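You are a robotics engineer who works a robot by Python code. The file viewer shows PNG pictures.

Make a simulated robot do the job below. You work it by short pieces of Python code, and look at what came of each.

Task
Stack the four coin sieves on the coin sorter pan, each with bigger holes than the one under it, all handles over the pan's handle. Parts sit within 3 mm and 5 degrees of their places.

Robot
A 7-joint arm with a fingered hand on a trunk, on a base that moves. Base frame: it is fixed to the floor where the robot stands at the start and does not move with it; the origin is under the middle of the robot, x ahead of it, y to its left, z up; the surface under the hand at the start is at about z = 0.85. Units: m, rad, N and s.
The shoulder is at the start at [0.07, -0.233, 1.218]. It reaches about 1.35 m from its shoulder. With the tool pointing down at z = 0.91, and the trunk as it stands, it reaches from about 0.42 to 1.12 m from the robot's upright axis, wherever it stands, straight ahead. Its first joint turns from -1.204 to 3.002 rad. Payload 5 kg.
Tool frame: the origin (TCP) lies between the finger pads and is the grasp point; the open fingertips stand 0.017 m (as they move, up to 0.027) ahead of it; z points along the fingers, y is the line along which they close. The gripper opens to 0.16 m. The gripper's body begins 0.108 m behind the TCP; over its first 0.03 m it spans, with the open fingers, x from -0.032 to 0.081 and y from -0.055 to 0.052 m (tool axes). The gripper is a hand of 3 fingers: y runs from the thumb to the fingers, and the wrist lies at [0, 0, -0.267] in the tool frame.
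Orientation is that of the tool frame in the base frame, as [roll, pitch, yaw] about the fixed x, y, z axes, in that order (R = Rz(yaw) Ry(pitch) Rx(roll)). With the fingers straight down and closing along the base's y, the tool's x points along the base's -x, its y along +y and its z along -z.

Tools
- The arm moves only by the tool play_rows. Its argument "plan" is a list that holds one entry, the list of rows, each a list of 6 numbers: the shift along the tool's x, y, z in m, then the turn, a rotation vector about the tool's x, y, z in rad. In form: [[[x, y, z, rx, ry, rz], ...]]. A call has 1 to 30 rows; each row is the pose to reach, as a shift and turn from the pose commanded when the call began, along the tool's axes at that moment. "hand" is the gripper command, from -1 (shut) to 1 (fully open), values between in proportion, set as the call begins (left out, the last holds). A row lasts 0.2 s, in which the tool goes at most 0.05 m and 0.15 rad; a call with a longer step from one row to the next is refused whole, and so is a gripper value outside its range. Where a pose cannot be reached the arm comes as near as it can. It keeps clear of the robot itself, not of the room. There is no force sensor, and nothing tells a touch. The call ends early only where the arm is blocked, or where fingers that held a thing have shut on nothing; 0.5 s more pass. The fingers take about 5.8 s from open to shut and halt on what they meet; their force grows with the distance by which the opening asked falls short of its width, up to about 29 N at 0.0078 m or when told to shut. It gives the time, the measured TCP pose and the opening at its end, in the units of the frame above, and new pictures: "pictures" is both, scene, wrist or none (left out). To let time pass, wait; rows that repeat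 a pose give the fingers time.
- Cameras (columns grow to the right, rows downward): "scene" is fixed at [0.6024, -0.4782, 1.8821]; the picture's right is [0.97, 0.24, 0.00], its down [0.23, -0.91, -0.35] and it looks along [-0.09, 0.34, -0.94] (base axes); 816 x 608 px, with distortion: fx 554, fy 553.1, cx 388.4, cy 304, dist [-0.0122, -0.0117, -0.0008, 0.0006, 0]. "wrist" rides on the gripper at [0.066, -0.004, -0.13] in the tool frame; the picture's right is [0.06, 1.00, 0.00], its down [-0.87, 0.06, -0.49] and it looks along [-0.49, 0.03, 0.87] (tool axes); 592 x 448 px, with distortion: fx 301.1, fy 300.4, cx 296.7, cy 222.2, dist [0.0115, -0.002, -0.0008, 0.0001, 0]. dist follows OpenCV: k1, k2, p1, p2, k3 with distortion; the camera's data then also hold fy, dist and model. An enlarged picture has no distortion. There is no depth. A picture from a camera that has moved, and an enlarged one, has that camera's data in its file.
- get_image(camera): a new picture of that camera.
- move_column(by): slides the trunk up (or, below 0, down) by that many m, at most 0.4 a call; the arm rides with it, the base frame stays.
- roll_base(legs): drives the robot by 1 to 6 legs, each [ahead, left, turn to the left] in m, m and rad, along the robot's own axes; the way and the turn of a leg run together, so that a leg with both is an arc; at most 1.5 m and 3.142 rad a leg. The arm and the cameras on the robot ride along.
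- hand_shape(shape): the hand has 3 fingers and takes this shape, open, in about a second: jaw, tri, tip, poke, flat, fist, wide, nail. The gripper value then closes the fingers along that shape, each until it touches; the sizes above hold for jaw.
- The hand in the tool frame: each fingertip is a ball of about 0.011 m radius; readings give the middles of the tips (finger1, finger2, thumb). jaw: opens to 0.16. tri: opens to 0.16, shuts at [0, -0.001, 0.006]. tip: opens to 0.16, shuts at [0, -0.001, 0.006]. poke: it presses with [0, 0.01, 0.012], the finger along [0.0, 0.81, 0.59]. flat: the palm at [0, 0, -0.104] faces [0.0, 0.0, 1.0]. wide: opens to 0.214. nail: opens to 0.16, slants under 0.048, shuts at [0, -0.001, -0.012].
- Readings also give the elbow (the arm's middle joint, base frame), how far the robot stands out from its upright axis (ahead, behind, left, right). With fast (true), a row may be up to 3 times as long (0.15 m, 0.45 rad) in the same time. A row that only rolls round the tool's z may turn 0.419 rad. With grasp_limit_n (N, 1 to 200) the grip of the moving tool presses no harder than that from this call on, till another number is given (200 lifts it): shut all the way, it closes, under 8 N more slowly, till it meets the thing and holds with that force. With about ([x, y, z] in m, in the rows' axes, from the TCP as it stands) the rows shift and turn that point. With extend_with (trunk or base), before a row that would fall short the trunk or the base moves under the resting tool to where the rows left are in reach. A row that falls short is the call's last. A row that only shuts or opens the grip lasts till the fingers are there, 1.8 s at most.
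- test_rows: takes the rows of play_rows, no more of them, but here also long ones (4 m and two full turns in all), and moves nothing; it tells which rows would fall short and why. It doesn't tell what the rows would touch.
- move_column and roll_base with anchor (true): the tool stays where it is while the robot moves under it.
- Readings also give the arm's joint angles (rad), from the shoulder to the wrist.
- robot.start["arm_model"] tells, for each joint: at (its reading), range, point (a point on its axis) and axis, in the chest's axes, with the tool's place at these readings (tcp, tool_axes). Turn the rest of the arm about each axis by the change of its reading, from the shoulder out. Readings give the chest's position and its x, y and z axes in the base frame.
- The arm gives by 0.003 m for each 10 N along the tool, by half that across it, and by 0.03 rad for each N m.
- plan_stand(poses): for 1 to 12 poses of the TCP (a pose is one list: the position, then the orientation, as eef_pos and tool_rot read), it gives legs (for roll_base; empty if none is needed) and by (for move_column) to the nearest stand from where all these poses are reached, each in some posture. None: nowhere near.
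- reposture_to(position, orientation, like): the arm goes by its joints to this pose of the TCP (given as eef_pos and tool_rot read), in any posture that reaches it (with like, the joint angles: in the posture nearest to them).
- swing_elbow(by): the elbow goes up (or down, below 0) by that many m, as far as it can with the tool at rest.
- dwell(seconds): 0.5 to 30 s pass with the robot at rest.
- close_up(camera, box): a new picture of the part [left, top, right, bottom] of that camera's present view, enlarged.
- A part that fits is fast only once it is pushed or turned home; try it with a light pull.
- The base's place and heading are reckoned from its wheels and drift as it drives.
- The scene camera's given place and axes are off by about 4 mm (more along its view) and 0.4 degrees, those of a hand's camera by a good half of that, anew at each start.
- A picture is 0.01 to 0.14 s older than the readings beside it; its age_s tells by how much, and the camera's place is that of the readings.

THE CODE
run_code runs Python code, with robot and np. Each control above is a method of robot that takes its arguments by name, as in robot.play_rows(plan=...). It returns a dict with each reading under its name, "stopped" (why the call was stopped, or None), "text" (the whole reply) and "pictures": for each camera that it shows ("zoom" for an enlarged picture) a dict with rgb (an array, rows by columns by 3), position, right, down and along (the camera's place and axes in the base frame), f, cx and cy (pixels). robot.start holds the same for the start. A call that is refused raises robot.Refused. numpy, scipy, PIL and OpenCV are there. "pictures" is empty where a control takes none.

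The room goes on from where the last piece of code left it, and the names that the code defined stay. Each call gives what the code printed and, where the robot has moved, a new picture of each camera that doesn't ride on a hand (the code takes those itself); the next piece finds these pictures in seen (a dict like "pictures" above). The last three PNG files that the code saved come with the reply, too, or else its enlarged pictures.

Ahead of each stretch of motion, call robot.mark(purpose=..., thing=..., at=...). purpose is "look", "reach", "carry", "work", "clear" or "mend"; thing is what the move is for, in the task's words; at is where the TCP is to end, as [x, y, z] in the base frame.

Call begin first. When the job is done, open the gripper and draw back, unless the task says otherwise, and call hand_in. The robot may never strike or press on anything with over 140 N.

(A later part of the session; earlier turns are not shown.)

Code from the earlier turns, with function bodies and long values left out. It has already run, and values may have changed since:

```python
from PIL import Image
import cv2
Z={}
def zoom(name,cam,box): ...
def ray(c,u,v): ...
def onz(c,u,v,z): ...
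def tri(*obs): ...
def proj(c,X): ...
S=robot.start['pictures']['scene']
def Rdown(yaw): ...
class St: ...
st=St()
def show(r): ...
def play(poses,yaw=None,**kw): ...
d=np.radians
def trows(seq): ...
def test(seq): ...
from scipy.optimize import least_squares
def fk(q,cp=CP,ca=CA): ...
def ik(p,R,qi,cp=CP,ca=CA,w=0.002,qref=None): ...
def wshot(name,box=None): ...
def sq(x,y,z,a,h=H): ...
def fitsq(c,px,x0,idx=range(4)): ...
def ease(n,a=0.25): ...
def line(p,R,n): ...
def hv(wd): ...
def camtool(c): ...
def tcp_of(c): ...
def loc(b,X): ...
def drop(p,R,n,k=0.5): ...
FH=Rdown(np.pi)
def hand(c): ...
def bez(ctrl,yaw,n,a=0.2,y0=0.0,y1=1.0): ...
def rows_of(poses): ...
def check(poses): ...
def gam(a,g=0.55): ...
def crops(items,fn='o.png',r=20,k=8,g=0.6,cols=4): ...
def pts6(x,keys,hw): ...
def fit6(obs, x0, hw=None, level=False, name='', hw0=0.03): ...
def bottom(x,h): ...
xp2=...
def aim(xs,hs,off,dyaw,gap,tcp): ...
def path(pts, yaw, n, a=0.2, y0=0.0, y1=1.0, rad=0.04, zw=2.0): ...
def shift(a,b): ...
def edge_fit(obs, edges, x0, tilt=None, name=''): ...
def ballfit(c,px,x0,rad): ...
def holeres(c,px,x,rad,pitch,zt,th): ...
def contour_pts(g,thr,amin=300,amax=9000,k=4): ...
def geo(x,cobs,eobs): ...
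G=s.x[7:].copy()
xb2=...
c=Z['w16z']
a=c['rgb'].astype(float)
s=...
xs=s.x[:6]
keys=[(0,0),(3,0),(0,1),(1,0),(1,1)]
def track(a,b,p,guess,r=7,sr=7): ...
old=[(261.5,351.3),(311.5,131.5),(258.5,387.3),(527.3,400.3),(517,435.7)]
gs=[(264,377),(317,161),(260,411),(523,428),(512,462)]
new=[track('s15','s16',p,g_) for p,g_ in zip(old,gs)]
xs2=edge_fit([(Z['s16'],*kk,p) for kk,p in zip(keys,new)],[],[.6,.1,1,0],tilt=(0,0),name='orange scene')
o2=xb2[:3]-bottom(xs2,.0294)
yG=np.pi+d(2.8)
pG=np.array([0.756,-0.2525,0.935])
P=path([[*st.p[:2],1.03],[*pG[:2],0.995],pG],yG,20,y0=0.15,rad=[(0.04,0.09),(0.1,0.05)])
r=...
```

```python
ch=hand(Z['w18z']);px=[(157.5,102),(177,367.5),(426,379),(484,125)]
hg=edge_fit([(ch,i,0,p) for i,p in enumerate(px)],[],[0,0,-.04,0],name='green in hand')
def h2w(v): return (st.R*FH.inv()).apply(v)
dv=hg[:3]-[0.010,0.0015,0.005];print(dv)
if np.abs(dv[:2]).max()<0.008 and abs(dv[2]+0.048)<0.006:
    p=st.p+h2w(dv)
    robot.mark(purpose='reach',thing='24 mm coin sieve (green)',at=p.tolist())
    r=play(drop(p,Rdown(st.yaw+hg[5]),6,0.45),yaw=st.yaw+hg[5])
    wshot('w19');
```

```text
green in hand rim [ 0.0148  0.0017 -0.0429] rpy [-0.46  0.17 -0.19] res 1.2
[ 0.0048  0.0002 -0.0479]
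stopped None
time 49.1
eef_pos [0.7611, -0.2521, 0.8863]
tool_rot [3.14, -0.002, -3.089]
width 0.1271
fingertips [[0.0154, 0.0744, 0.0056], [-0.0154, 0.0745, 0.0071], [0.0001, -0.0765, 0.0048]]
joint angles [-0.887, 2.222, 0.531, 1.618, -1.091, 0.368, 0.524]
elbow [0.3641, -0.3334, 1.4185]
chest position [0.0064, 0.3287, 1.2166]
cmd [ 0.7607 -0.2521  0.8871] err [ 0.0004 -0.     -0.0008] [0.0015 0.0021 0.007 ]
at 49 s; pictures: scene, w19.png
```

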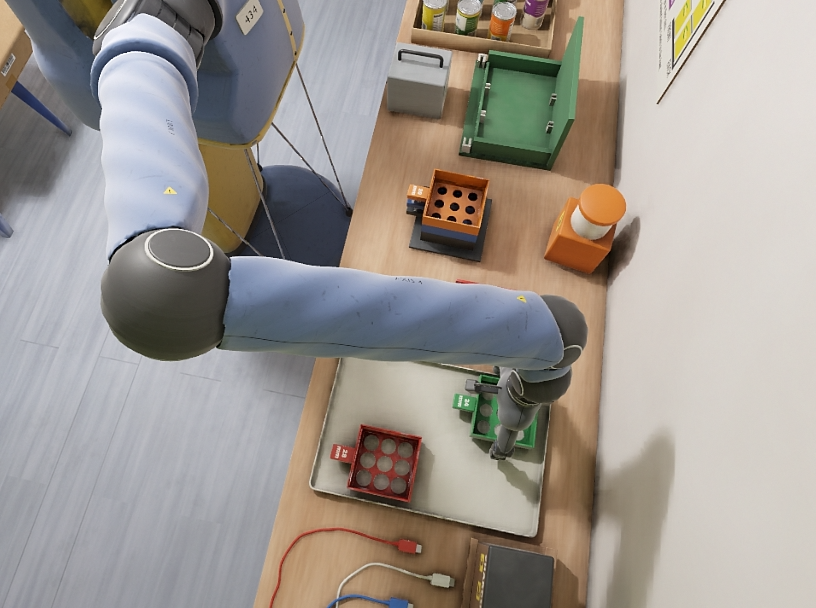

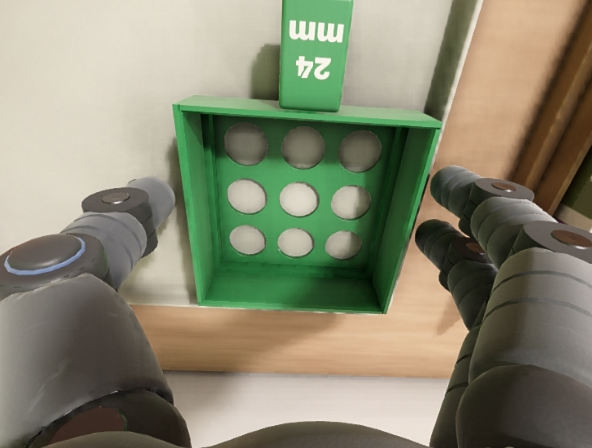

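```python
r=play([(st.p,st.R)],hand=-1,grasp_limit_n=16)
if 0.100<r['width']<0.109:
    yP=np.pi+d(1.5);pT=np.array([0.5846,0.1138,0.999])
    P=path([[*st.p[:2],1.01],[*pT[:2],1.055],pT],yP,23,y0=0.2,rad=[(0.07,0.1),(0.09,0.045)])
    if check(P):
        robot.mark(purpose='carry',thing='24 mm coin sieve (green)',at=[0.5846,0.1138,0.9805])
        r=play(P,yaw=yP)
        wshot('w20z',[140,50,470,340]);zoom('s20','scene',[380,130,530,265])
```

```text
stopped None
time 50.7
eef_pos [0.761, -0.252, 0.8866]
tool_rot [3.14, 0.0, -3.089]
width 0.1032
fingertips [[0.0149, 0.0606, 0.0072], [-0.0148, 0.061, 0.0064], [0.0, -0.0669, 0.0057]]
joint angles [-0.885, 2.222, 0.531, 1.618, -1.091, 0.368, 0.524]
elbow [0.3641, -0.3334, 1.4185]
chest position [0.0063, 0.3286, 1.2166]
cmd [ 0.7607 -0.2521  0.8871] err [ 0.0003  0.0001 -0.0005] [0.0016 0.0001 0.007 ]
max step 0.03735175247972792 0.0013177249088092255 every row is in reach
stopped None
time 55.6
eef_pos [0.5843, 0.1133, 0.9989]
tool_rot [3.14, -0.001, -3.109]
width 0.1022
fingertips [[0.0149, 0.0606, 0.0072], [-0.0148, 0.061, 0.0064], [0.0, -0.0669, 0.0057]]
joint angles [-0.752, 2.447, 0.857, 2.279, -1.086, 0.372, 1.417]
elbow [0.3931, -0.2353, 1.5294]
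chest position [0.0058, 0.3306, 1.2153]
cmd [0.5846 0.1138 0.999 ] err [-0.0003 -0.0005 -0.0001] [0.0016 0.001  0.0064]
at 56 s; pictures: scene, w20z.png, s20.png
```

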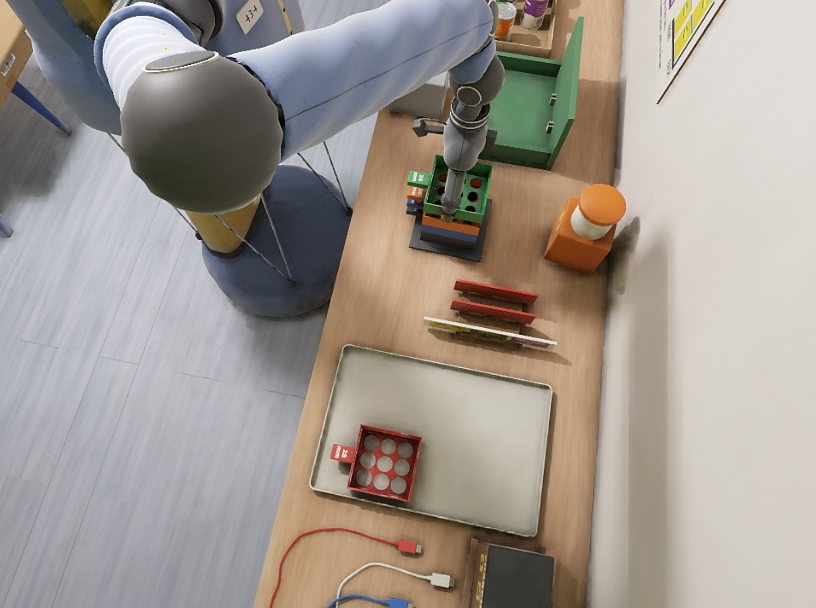

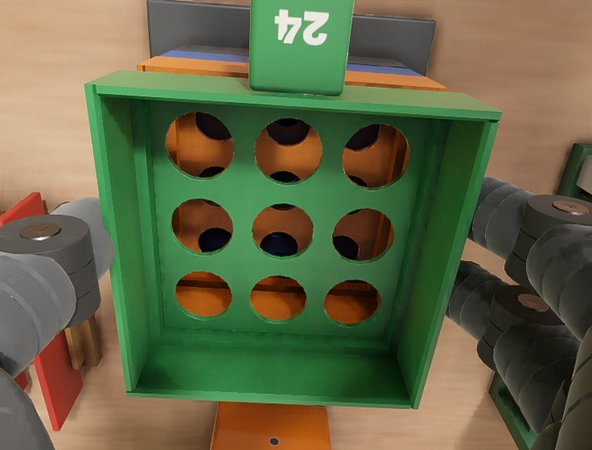

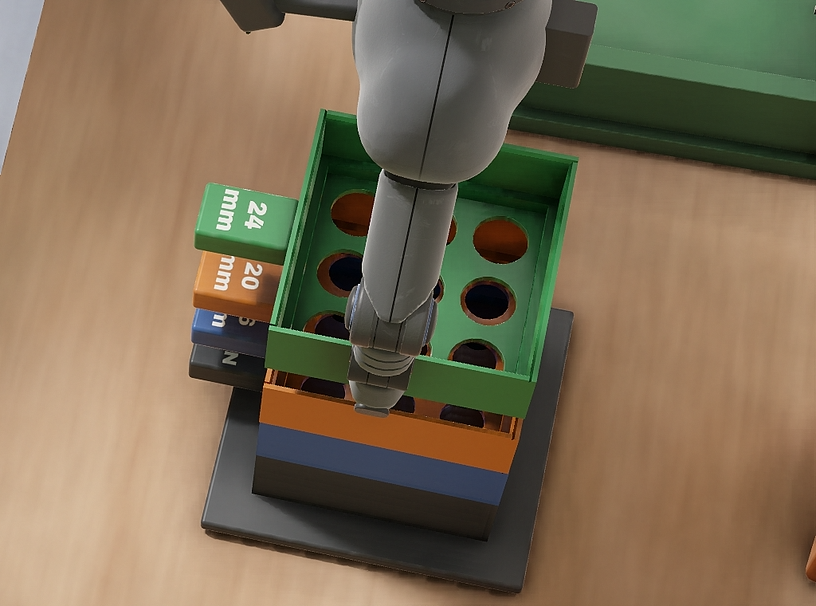

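```python
crops([('w20z',p) for p in [(84,84),(126.5,396),(419,409),(503,112),(117,70),(466,93),(137,65),(446,86)]]+[('s20',p) for p in [(269,330),(537,382),(578,158),(320,109)]]+[('s18',p) for p in [(262,388),(520,439),(562,224),(313,173)]],g=0.7)
```

```text
at 56 s; pictures: o.png
```

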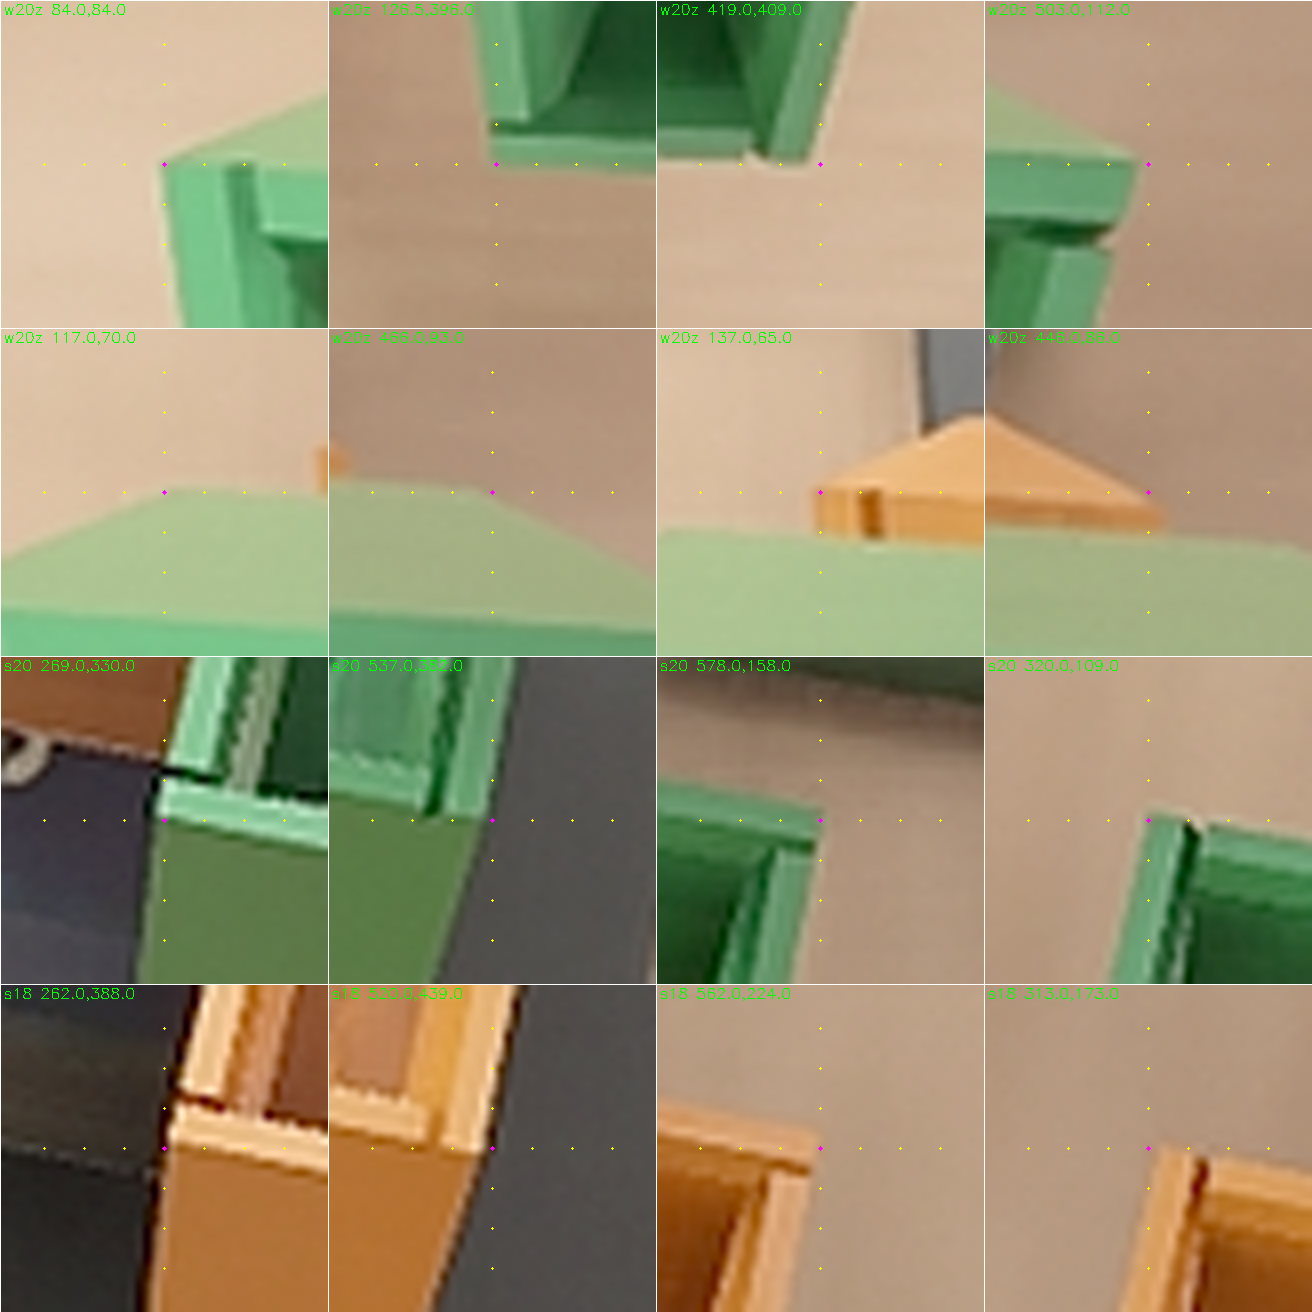

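```python
c=Z['w20z']
xs=edge_fit([(c,0,0,(83.3,83.7)),(c,1,0,(126,396)),(c,2,0,(417.7,408.8)),(c,3,0,(502,111.5)),(c,0,1,(116.5,69.5)),(c,3,1,(464.5,92.7))],[],[.6,.11,1,0],name='green')
xt=edge_fit([(c,0,0,(136,64.4)),(c,3,0,(448.8,88))],[],[.6,.11,.96,0],tilt=(0,0),name='orange')
o1=xt[:3]-bottom(xs,.0294);print('wrist',o1,np.degrees(xt[5]-xs[5]))
xs2=edge_fit([(Z['s20'],i,0,p) for i,p in enumerate([(268,329.3),(536,382),(578.5,157),(319.8,107.5)])],[],[.6,.1,1,0],tilt=xs[3:5],name='green scene')
xo2=edge_fit([(Z['s18'],i,0,p) for i,p in enumerate([(262.3,387),(519,439.6),(562,222.3),(314.3,172.6)])],[],[.6,.1,1,0],tilt=(0,0),name='orange scene')
o2=xo2[:3]-bottom(xs2,.0294);print('scene',o2,np.degrees(xo2[5]-xs2[5]),'orange on pan',xo2[:3]-xp2[:3])
```

```text
green rim [0.5924 0.1154 1.0035] rpy [-0.2   0.34  1.86] res 1.24
orange rim [0.593  0.1157 0.9572] rpy [0.   0.   1.47] res 0.0
wrist [ 0.0008  0.0005 -0.0169] -0.39244530445646675
green scene rim [0.59   0.0928 1.0223] rpy [-0.2   0.34  1.45] res 0.32
orange scene rim [0.5908 0.0931 0.9753] rpy [0.   0.   0.92] res 0.55
scene [ 0.001   0.0005 -0.0176] -0.5267505559953275 orange on pan [-0.0003 -0.0005  0.0596]
at 56 s; pictures: none, as the robot has not moved
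```

```python
p,R=aim(xs,.0294,[0.001,0.0006,-0.0173],d(-0.35),-0.0008,np.array(st.last['eef_pos']))
robot.mark(purpose='carry',thing='24 mm coin sieve (green)',at=p.tolist())
r=play(drop(p,R,5,0.4),yaw=st.yaw+d(-0.35))
wshot('w21z',[140,50,470,340]);zoom('s21','scene',[380,130,530,265]);
```

```text
stopped None
time 57.4
eef_pos [0.5865, 0.1138, 0.9808]
tool_rot [3.138, 0.007, -3.118]
width 0.1027
fingertips [[0.0149, 0.0606, 0.0072], [-0.0148, 0.061, 0.0064], [0.0, -0.0669, 0.0057]]
joint angles [-0.777, 2.447, 0.843, 2.285, -1.068, 0.33, 1.429]
elbow [0.4026, -0.2348, 1.5192]
chest position [0.0056, 0.3306, 1.2153]
cmd [0.5854 0.1144 0.9808] err [ 0.0011 -0.0006 -0.    ] [ 0.     -0.0011  0.0035]
at 57 s; pictures: scene, w21z.png, s21.png
```

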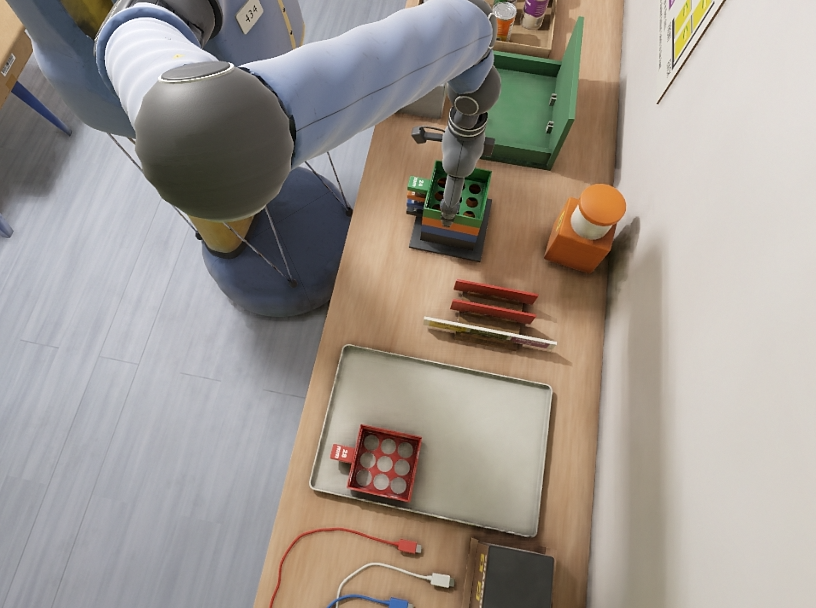

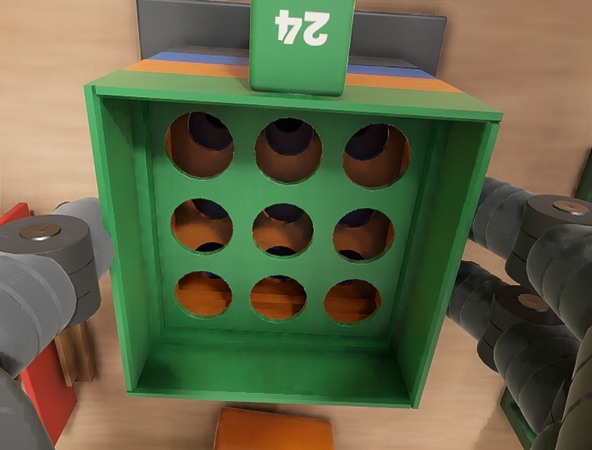

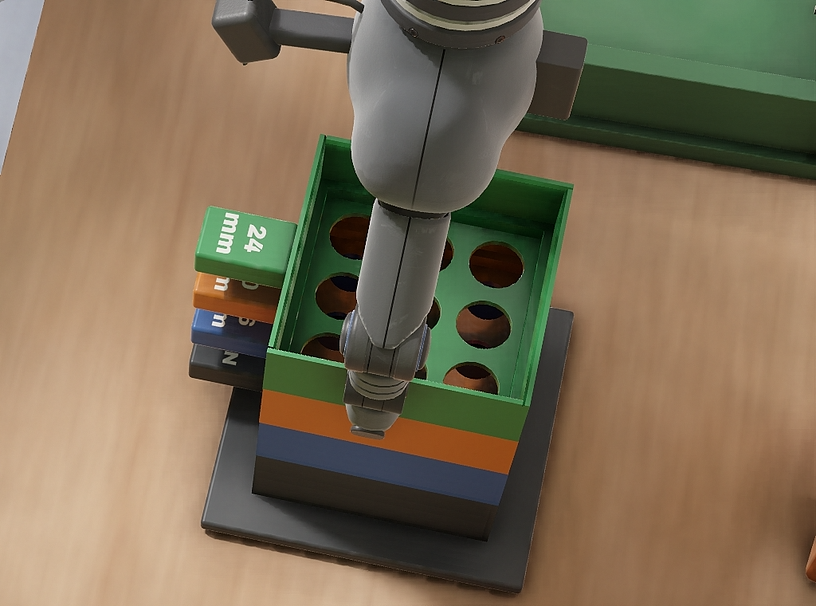

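```python
seatG=(st.p.copy(),st.R,st.yaw)
robot.mark(purpose='clear',thing='24 mm coin sieve (green)',at=(st.p+[0,0,0.05]).tolist())
r=play([(st.p,st.R)],hand=hv(0.128))
yR=np.pi+d(2.8);pR=np.array([0.574,-0.3905,0.935])
P=path([[*st.p[:2],1.06],[*pR[:2],0.995],pR],yR,22,y0=0.15,rad=[(0.04,0.09),(0.1,0.05)])
if r['width']>0.12 and check(P):
    robot.mark(purpose='reach',thing='28 mm coin sieve (red)',at=[float(pR[0]),float(pR[1]),0.886])
    r=play(P,yaw=yR)
    wshot('w22');wshot('w22z',[110,40,470,313]);zoom('s22','scene',[380,130,530,265])
```

```text
stopped None
time 58.9
eef_pos [0.5856, 0.1139, 0.9811]
tool_rot [3.137, 0.007, -3.118]
width 0.1278
fingertips [[0.0149, 0.0741, 0.0072], [-0.0145, 0.0741, 0.0069], [0.0003, -0.0757, 0.0053]]
joint angles [-0.777, 2.445, 0.843, 2.286, -1.066, 0.328, 1.429]
elbow [0.3997, -0.2363, 1.5193]
chest position [0.0057, 0.3305, 1.2153]
cmd [0.5854 0.1144 0.9808] err [ 0.0002 -0.0005  0.0003] [ 0.001  -0.0011  0.0035]
max step 0.041177378207164515 0.001980096562287677 every row is in reach
stopped None
time 64.2
eef_pos [0.5756, -0.3911, 0.9357]
tool_rot [3.141, 0.0, -3.094]
width 0.1282
fingertips [[0.0149, 0.0741, 0.0072], [-0.0145, 0.0741, 0.0069], [0.0003, -0.0757, 0.0053]]
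joint angles [-0.239, 2.007, -0.037, 1.817, -1.178, 0.333, 0.311]
elbow [0.163, -0.4078, 1.4367]
chest position [0.0048, 0.3285, 1.217]
cmd [ 0.574  -0.3905  0.935 ] err [ 0.0016 -0.0006  0.0007] [ 0.0006  0.     -0.0013]
at 64 s; pictures: scene, w22.png, w22z.png, s22.png
```

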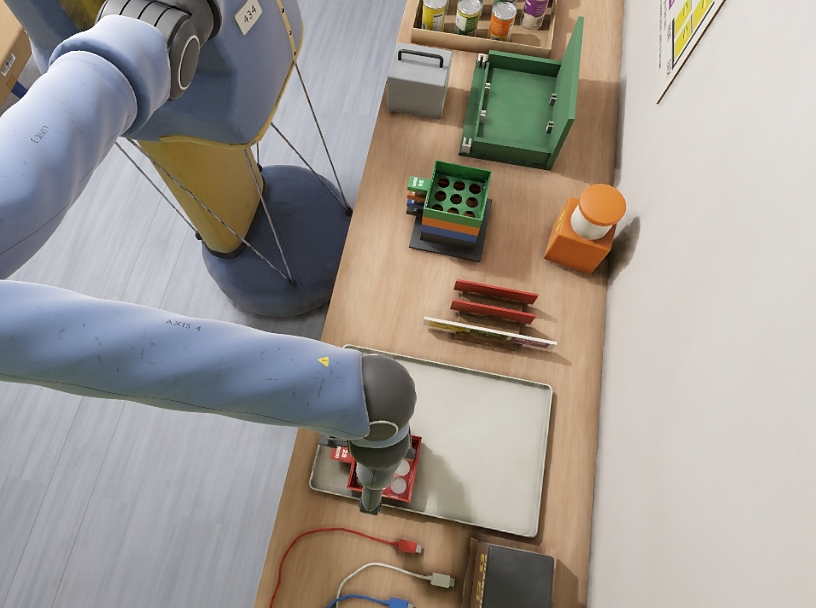

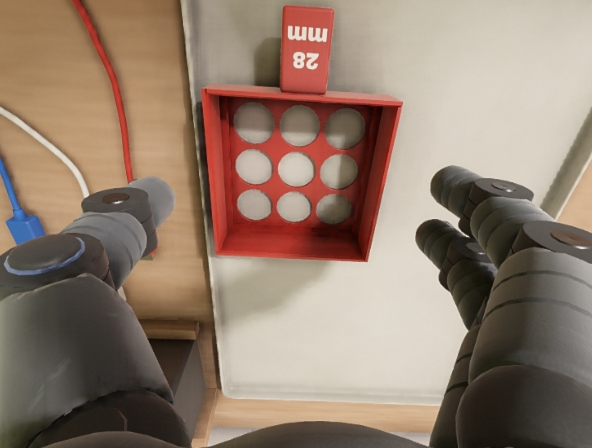

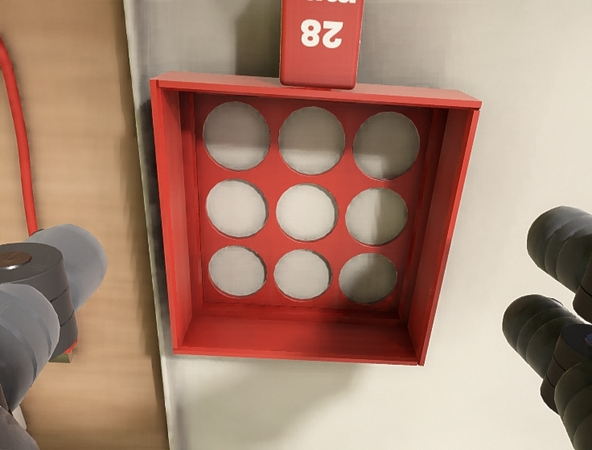

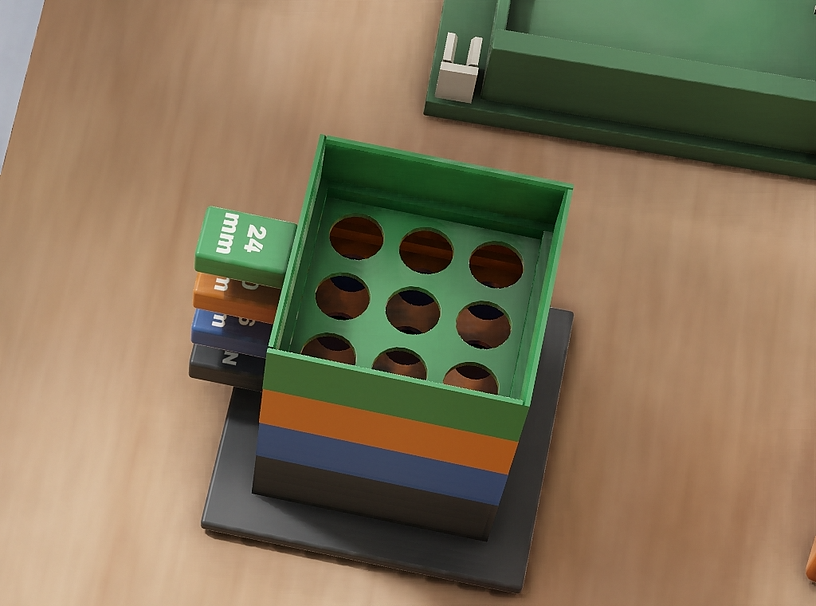

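```python
ch=hand(Z['w22z']);px=[(149,79),(172.5,353),(424,366),(481.5,101)]
hg=edge_fit([(ch,i,0,p) for i,p in enumerate(px)],[],[0,0,-.04,0],name='red in hand')
dv=hg[:3]-[0.010,0.0013,0.0045];print(dv)
if np.abs(dv[:2]).max()<0.008 and abs(dv[2]+0.048)<0.006:
    p=st.p+h2w(dv)
    robot.mark(purpose='reach',thing='28 mm coin sieve (red)',at=p.tolist())
    r=play(drop(p,Rdown(st.yaw+hg[5]),6,0.45),yaw=st.yaw+hg[5])
    wshot('w23');
```

```text
red in hand rim [ 0.0079 -0.0006 -0.0437] rpy [0.34 0.03 0.15] res 0.59
[-0.0021 -0.0019 -0.0482]
stopped None
time 65.7
eef_pos [0.5725, -0.3943, 0.8872]
tool_rot [3.141, -0.001, -3.094]
width 0.1282
fingertips [[0.0149, 0.0741, 0.0072], [-0.0145, 0.0741, 0.0069], [0.0003, -0.0757, 0.0053]]
joint angles [-0.307, 1.972, -0.031, 1.813, -1.129, 0.279, 0.314]
elbow [0.1699, -0.4172, 1.4157]
chest position [0.0049, 0.3284, 1.2169]
cmd [ 0.572  -0.3925  0.8868] err [ 0.0005 -0.0018  0.0004] [ 0.0005  0.001  -0.004 ]
at 66 s; pictures: scene, w23.png
```

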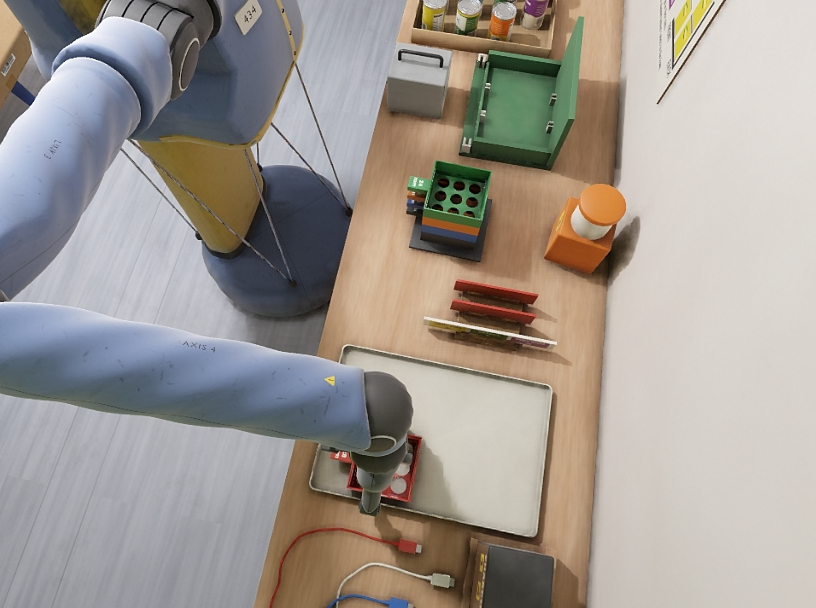

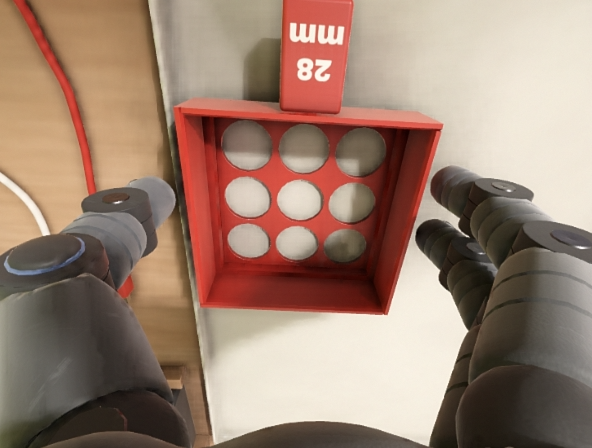

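```python
r=play([(st.p,st.R)],hand=-1,grasp_limit_n=16)
if 0.100<r['width']<0.109:
    yP=np.pi+d(1.3);pT=np.array([0.585,0.1138,1.029])
    P=path([[*st.p[:2],1.01],[*pT[:2],1.09],pT],yP,25,y0=0.2,rad=[(0.07,0.1),(0.09,0.045)])
    if check(P):
        robot.mark(purpose='carry',thing='28 mm coin sieve (red)',at=[0.585,0.1138,1.011])
        r=play(P,yaw=yP)
        wshot('w24z',[140,50,470,340]);zoom('s24','scene',[380,130,530,265])
```

```text
stopped None
time 67.6
eef_pos [0.5725, -0.3942, 0.8873]
tool_rot [3.141, 0.0, -3.094]
width 0.1031
fingertips [[0.0152, 0.0617, 0.0061], [-0.015, 0.0619, 0.0055], [-0.0001, -0.0649, 0.0049]]
joint angles [-0.307, 1.972, -0.033, 1.815, -1.129, 0.278, 0.316]
elbow [0.1699, -0.4172, 1.4157]
chest position [0.0048, 0.3284, 1.2169]
cmd [ 0.572  -0.3925  0.8868] err [ 0.0005 -0.0017  0.0005] [ 0.0006  0.     -0.004 ]
max step 0.04011244795946253 0.00180442839699603 every row is in reach
stopped None
time 72.9
eef_pos [0.5851, 0.1134, 1.03]
tool_rot [3.141, -0.002, -3.114]
width 0.102
fingertips [[0.0152, 0.0617, 0.0061], [-0.015, 0.0619, 0.0055], [-0.0001, -0.0649, 0.0049]]
joint angles [-0.709, 2.445, 0.873, 2.269, -1.108, 0.426, 1.412]
elbow [0.3791, -0.2372, 1.5451]
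chest position [0.0051, 0.3302, 1.2174]
cmd [0.585  0.1138 1.029 ] err [ 0.0001 -0.0004  0.001 ] [0.0005 0.002  0.0049]
at 73 s; pictures: scene, w24z.png, s24.png
```

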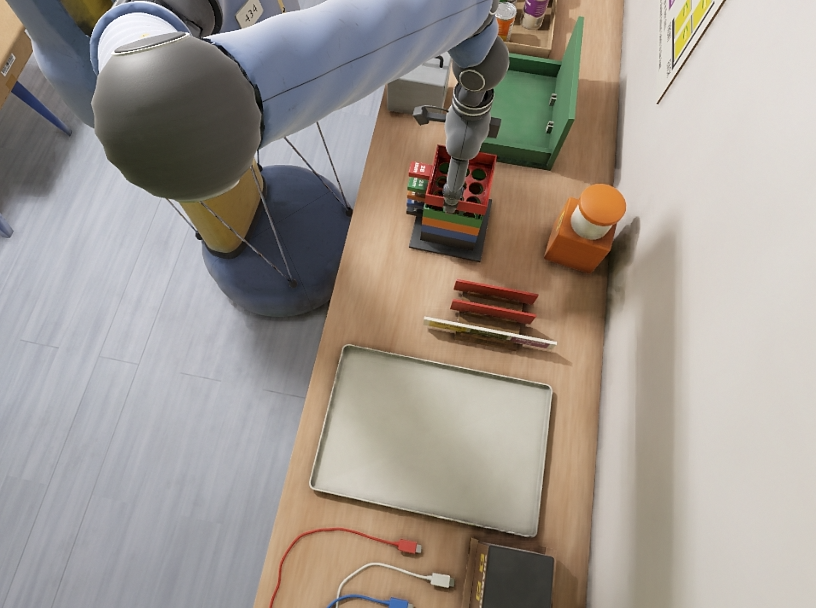

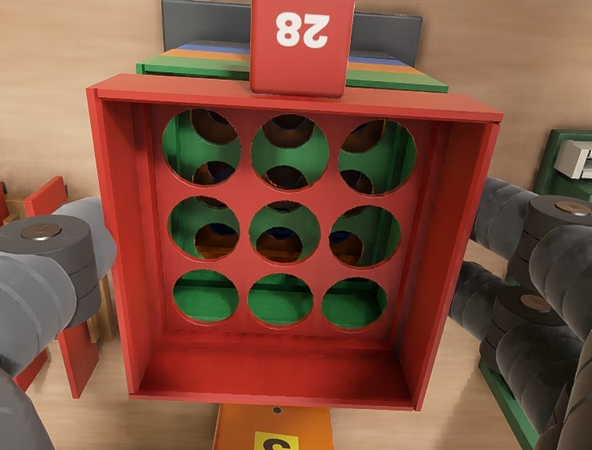

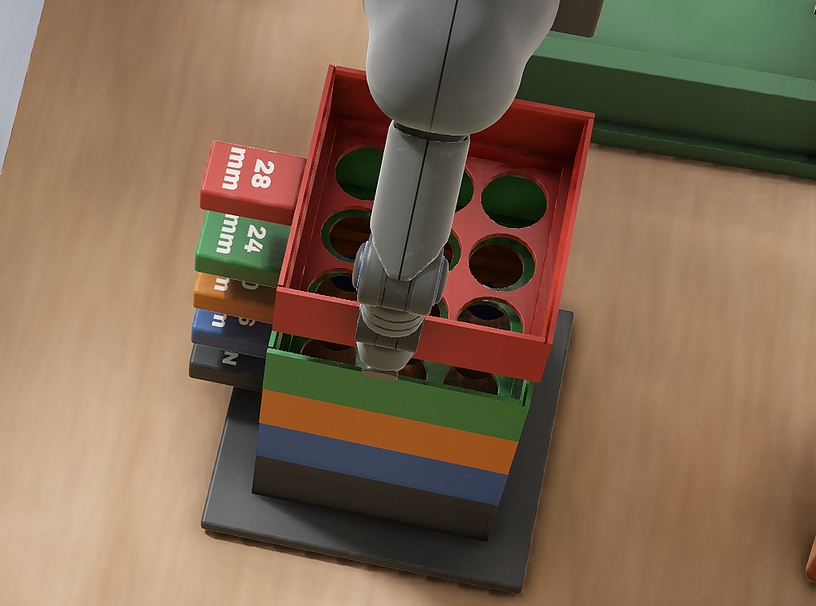

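```python
crops([('w24z',p) for p in [(85,88),(129,399),(421,411),(504,114),(118,73),(466,95),(135,64),(449,86)]]+[('s24',p) for p in [(276,290),(552,344),(595,114),(329,64)]]+[('s22',p) for p in [(267,352),(530,406),(573,185),(319,134)]],g=0.7)
```

```text
at 73 s; pictures: o.png
```

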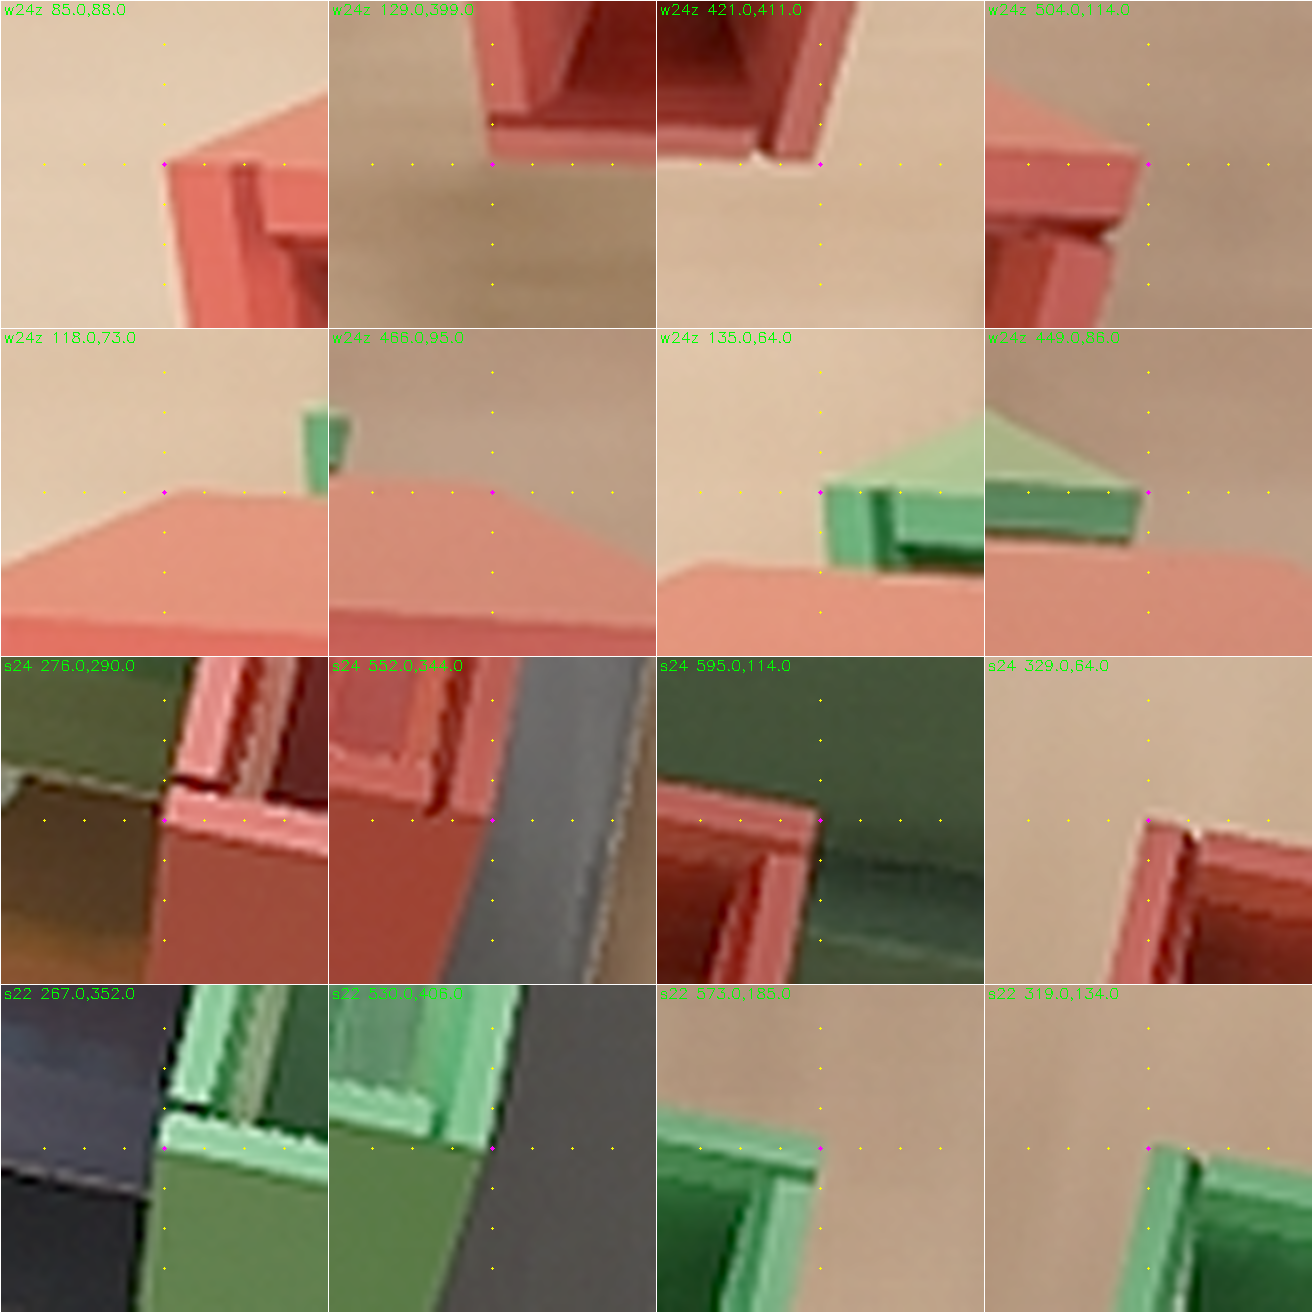

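```python
c=Z['w24z']
xs=edge_fit([(c,0,0,(85,87.7)),(c,1,0,(128.7,398.2)),(c,2,0,(420.3,410.7)),(c,3,0,(503.3,113)),(c,0,1,(119.5,72.7)),(c,3,1,(465.7,94.2))],[],[.6,.11,1,0],name='red')
xt=edge_fit([(c,0,0,(135,63)),(c,3,0,(448.5,85.8))],[],[.6,.11,.98,0],tilt=(0,0),name='green')
o1=xt[:3]-bottom(xs,.0294);print('wrist',o1,np.degrees(xt[5]-xs[5]))
xs2=edge_fit([(Z['s24'],i,0,p) for i,p in enumerate([(275.7,290.3),(551.7,344),(595,113),(328.5,63.8)])],[],[.6,.1,1,0],tilt=xs[3:5],name='red scene')
xg2=edge_fit([(Z['s22'],i,0,p) for i,p in enumerate([(266,351.8),(529,406.3),(573.5,184),(319.3,133.3)])],[],[.6,.1,1,0],tilt=(0,0),name='green scene')
o2=xg2[:3]-bottom(xs2,.0294);print('scene',o2,np.degrees(xg2[5]-xs2[5]),'green on pan',xg2[:3]-xp2[:3])
if np.abs(o1-o2)[:2].max()<0.001 and np.abs(o1[:2]).max()<0.003 and abs(o1[2]-o2[2])<0.0025:
    dy=(xt[5]-xs[5]+xg2[5]-xs2[5])/2
    p,R=aim(xs,.0294,(o1+o2)/2,dy,-0.0008,np.array(st.last['eef_pos']))
    robot.mark(purpose='carry',thing='28 mm coin sieve (red)',at=p.tolist())
    r=play(drop(p,R,5,0.4),yaw=st.yaw+dy)
    wshot('w25z',[140,50,470,340]);zoom('s25','scene',[380,130,530,265])
```

```text
red rim [0.5957 0.1144 1.0335] rpy [-0.01  0.09  1.96] res 0.45
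green rim [0.5952 0.1138 0.987 ] rpy [0.  0.  1.4] res 0.0
wrist [-0.0004 -0.0006 -0.0171] -0.5558605729501479
red scene rim [0.5913 0.0927 1.0521] rpy [-0.01  0.09  1.47] res 0.39
green scene rim [0.5907 0.0929 1.0039] rpy [0.   0.   0.82] res 0.27
scene [-0.0005  0.0002 -0.0188] -0.6476495515015737 green on pan [-0.0004 -0.0008  0.0882]
stopped None
time 74.1
eef_pos [0.5845, 0.1132, 1.0115]
tool_rot [-3.14, 0.0, -3.122]
width 0.102
fingertips [[0.0152, 0.0617, 0.0061], [-0.015, 0.0619, 0.0055], [-0.0001, -0.0649, 0.0049]]
joint angles [-0.733, 2.447, 0.859, 2.274, -1.093, 0.394, 1.426]
elbow [0.3874, -0.2347, 1.5386]
chest position [0.0051, 0.3304, 1.2175]
cmd [0.5845 0.1137 1.0102] err [ 0.     -0.0005  0.0013] [-0.0018  0.0015  0.0074]
at 74 s; pictures: scene, w25z.png, s25.png
```

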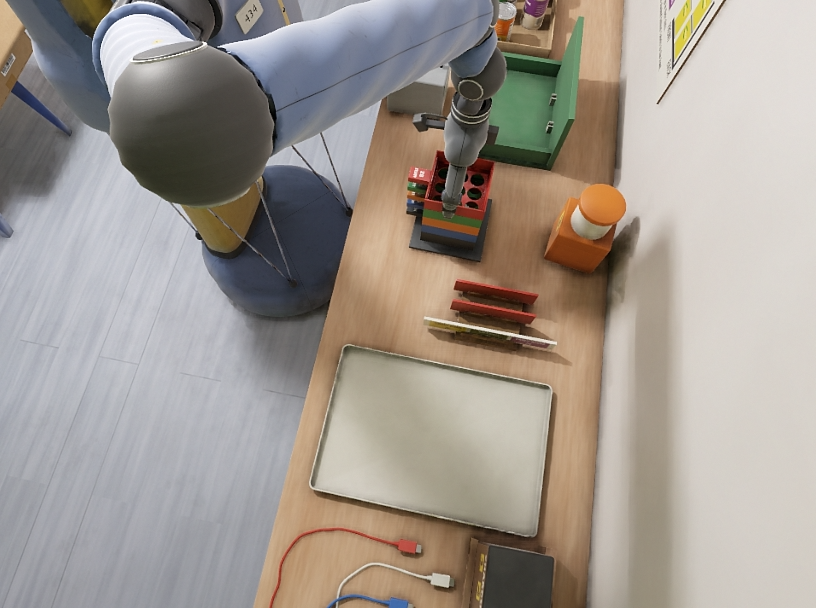

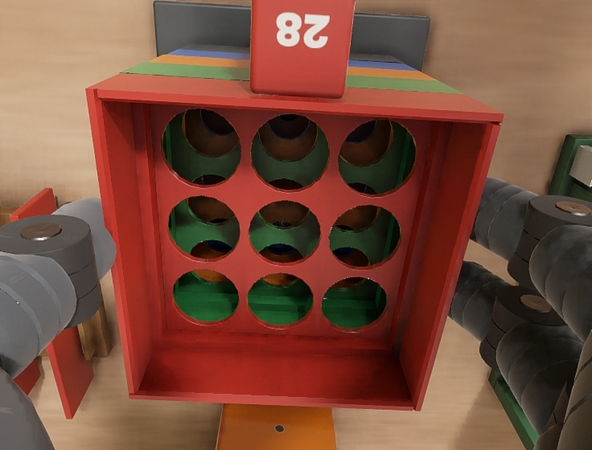

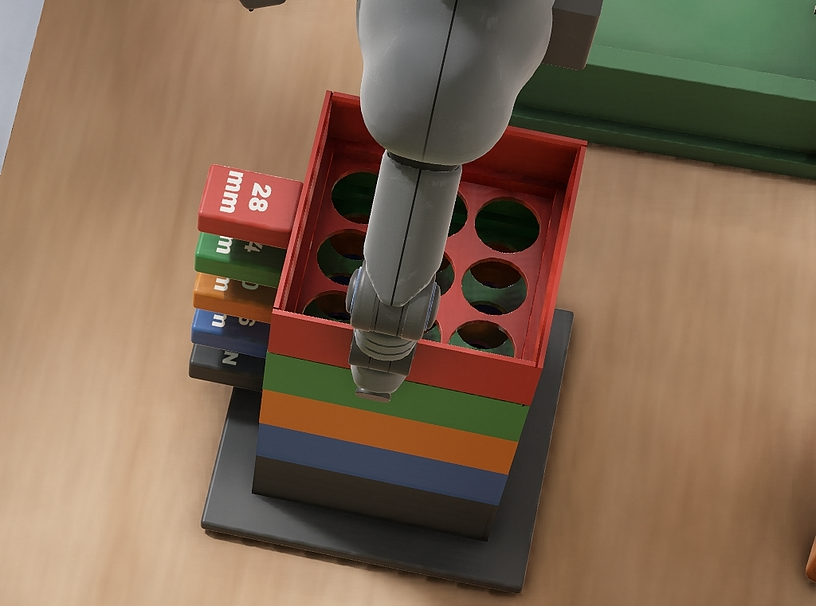

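```python
pE=np.array([0.49,0.06,1.15])
robot.mark(purpose='clear',thing='28 mm coin sieve (red)',at=pE.tolist())
r=play([(st.p,st.R)],hand=hv(0.13))
P=path([[*st.p[:2],1.12],pE],st.yaw,12,y0=0.3,rad=[(0.06,0.06)])
if r['width']>0.12 and check(P):
    r=play(P,hand=1)
    wshot('w26');zoom('s26','scene',[380,130,530,265])
```

```text
stopped None
time 75.5
eef_pos [0.5844, 0.1126, 1.0109]
tool_rot [-3.141, -0.002, -3.129]
width 0.1287
fingertips [[0.0152, 0.0746, 0.006], [-0.0154, 0.0745, 0.0075], [-0.0004, -0.077, 0.0044]]
joint angles [-0.733, 2.447, 0.857, 2.274, -1.093, 0.393, 1.433]
elbow [0.391, -0.236, 1.5345]
chest position [0.005, 0.3303, 1.2174]
cmd [0.5845 0.1137 1.0102] err [-0.0001 -0.0011  0.0007] [-0.0008  0.0035  0.0004]
max step 0.02995024743137273 0.00022239552090843234 every row is in reach
stopped None
time 78.5
eef_pos [0.4901, 0.0591, 1.1495]
tool_rot [-3.141, -0.002, -3.131]
width 0.1599
fingertips [[0.0153, 0.0911, 0.0056], [-0.0146, 0.0893, 0.0068], [-0.0003, -0.0924, 0.0043]]
joint angles [-0.37, 2.313, 0.852, 2.386, -1.225, 0.688, 1.377]
elbow [0.2385, -0.2949, 1.5838]
chest position [0.0031, 0.3292, 1.2173]
cmd [0.49 0.06 1.15] err [ 0.0001 -0.0009 -0.0005] [-0.0006  0.002  -0.0016]
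at 79 s; pictures: scene, w26.png, s26.png
```

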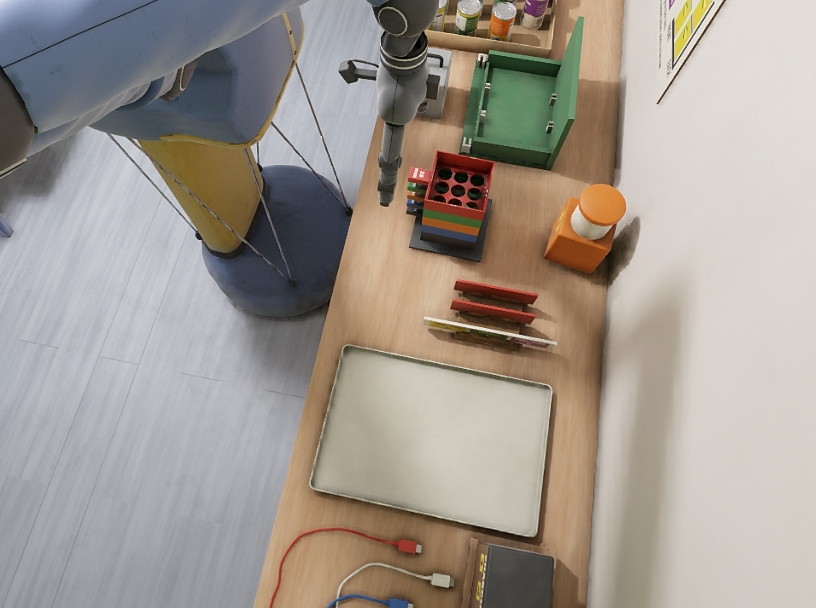

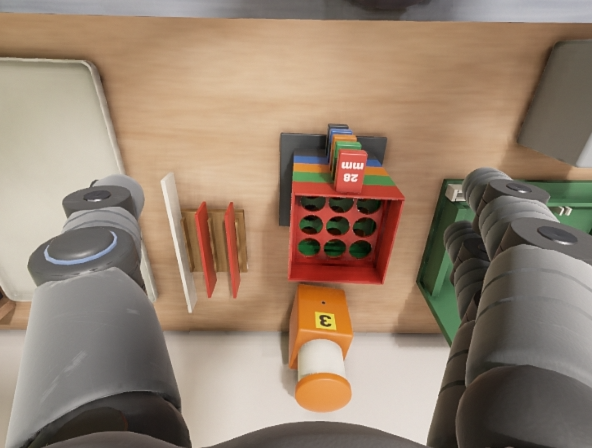

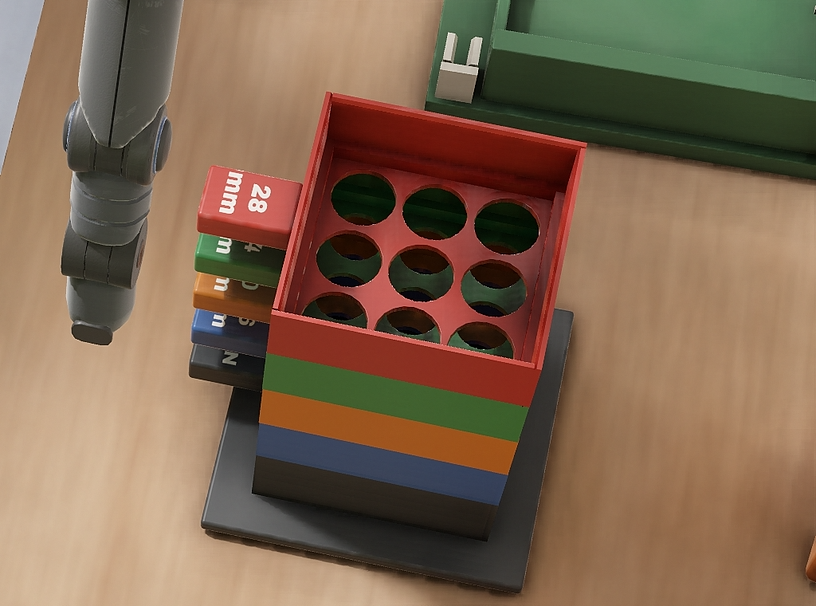

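```python
old=[(275.7,290.3),(551.7,344),(595,113),(328.5,63.8)];gs=[(271,314),(542,369),(587,144),(325,92)]
new=[track('s24','s26',p,g_,r=5,sr=3) for p,g_ in zip(old,gs)]
xr2=edge_fit([(Z['s26'],i,0,p) for i,p in enumerate(new)],[],[.6,.1,1,0],tilt=(0,0),name='red scene')
for n,x in (('blue',xb2),('orange',xo2),('green',xg2),('red',xr2)): print(n,((x[:3]-xp2[:3])*1000).round(1),np.degrees(x[5]-xp2[5]).round(2))
wshot('w26z',[250,110,430,290])
cur=robot.get_image(camera='scene')['pictures']['scene']
Image.fromarray(np.hstack([S['rgb'][:,250:660],cur['rgb'][:,250:660]])).save('o.png')
print('charger',shift(S['rgb'][550:606,476:490],cur['rgb'][550:606,476:490]))
```

```text
red scene rim [0.5909 0.0922 1.034 ] rpy [0.   0.   0.68] res 0.41
blue [ 0.1 -0.8 29.7] -0.1
orange [-0.3 -0.5 59.6] -0.37
green [-0.4 -0.8 88.2] -0.47
red [ -0.2  -1.5 118.3] -0.61
charger (array([-0.8119,  1.6293], dtype=float32), 0.9342024445885999)
at 79 s; pictures: w26z.png, o.png
```

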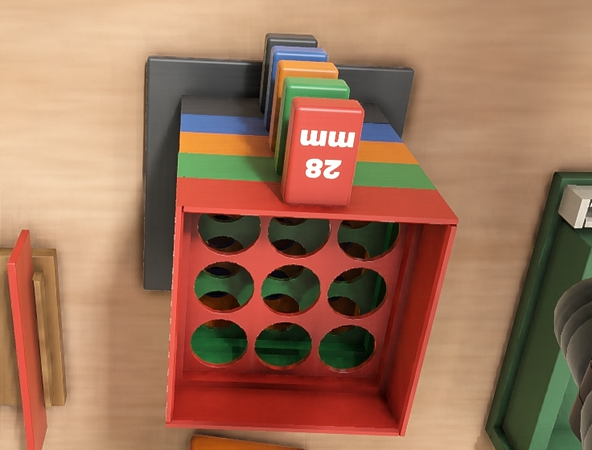

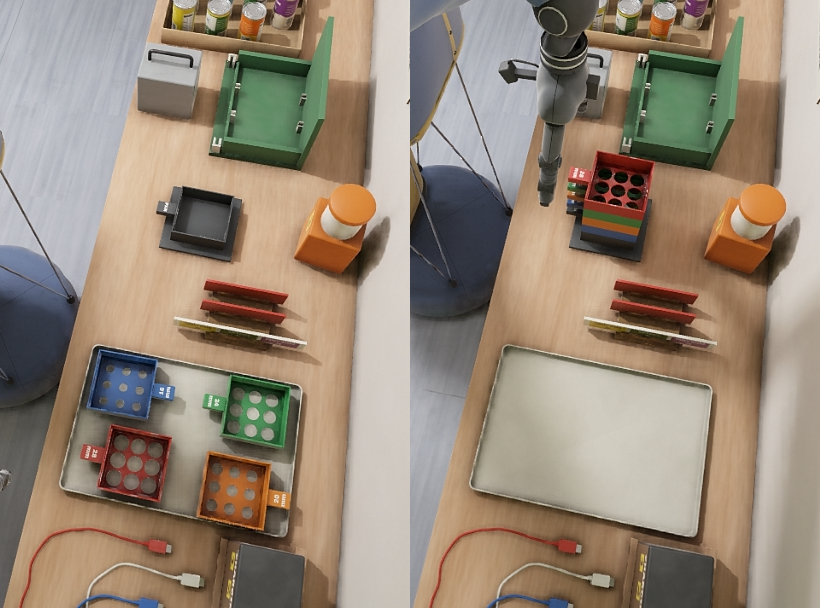

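Request:
hand_in()

```text
Handed in.
```

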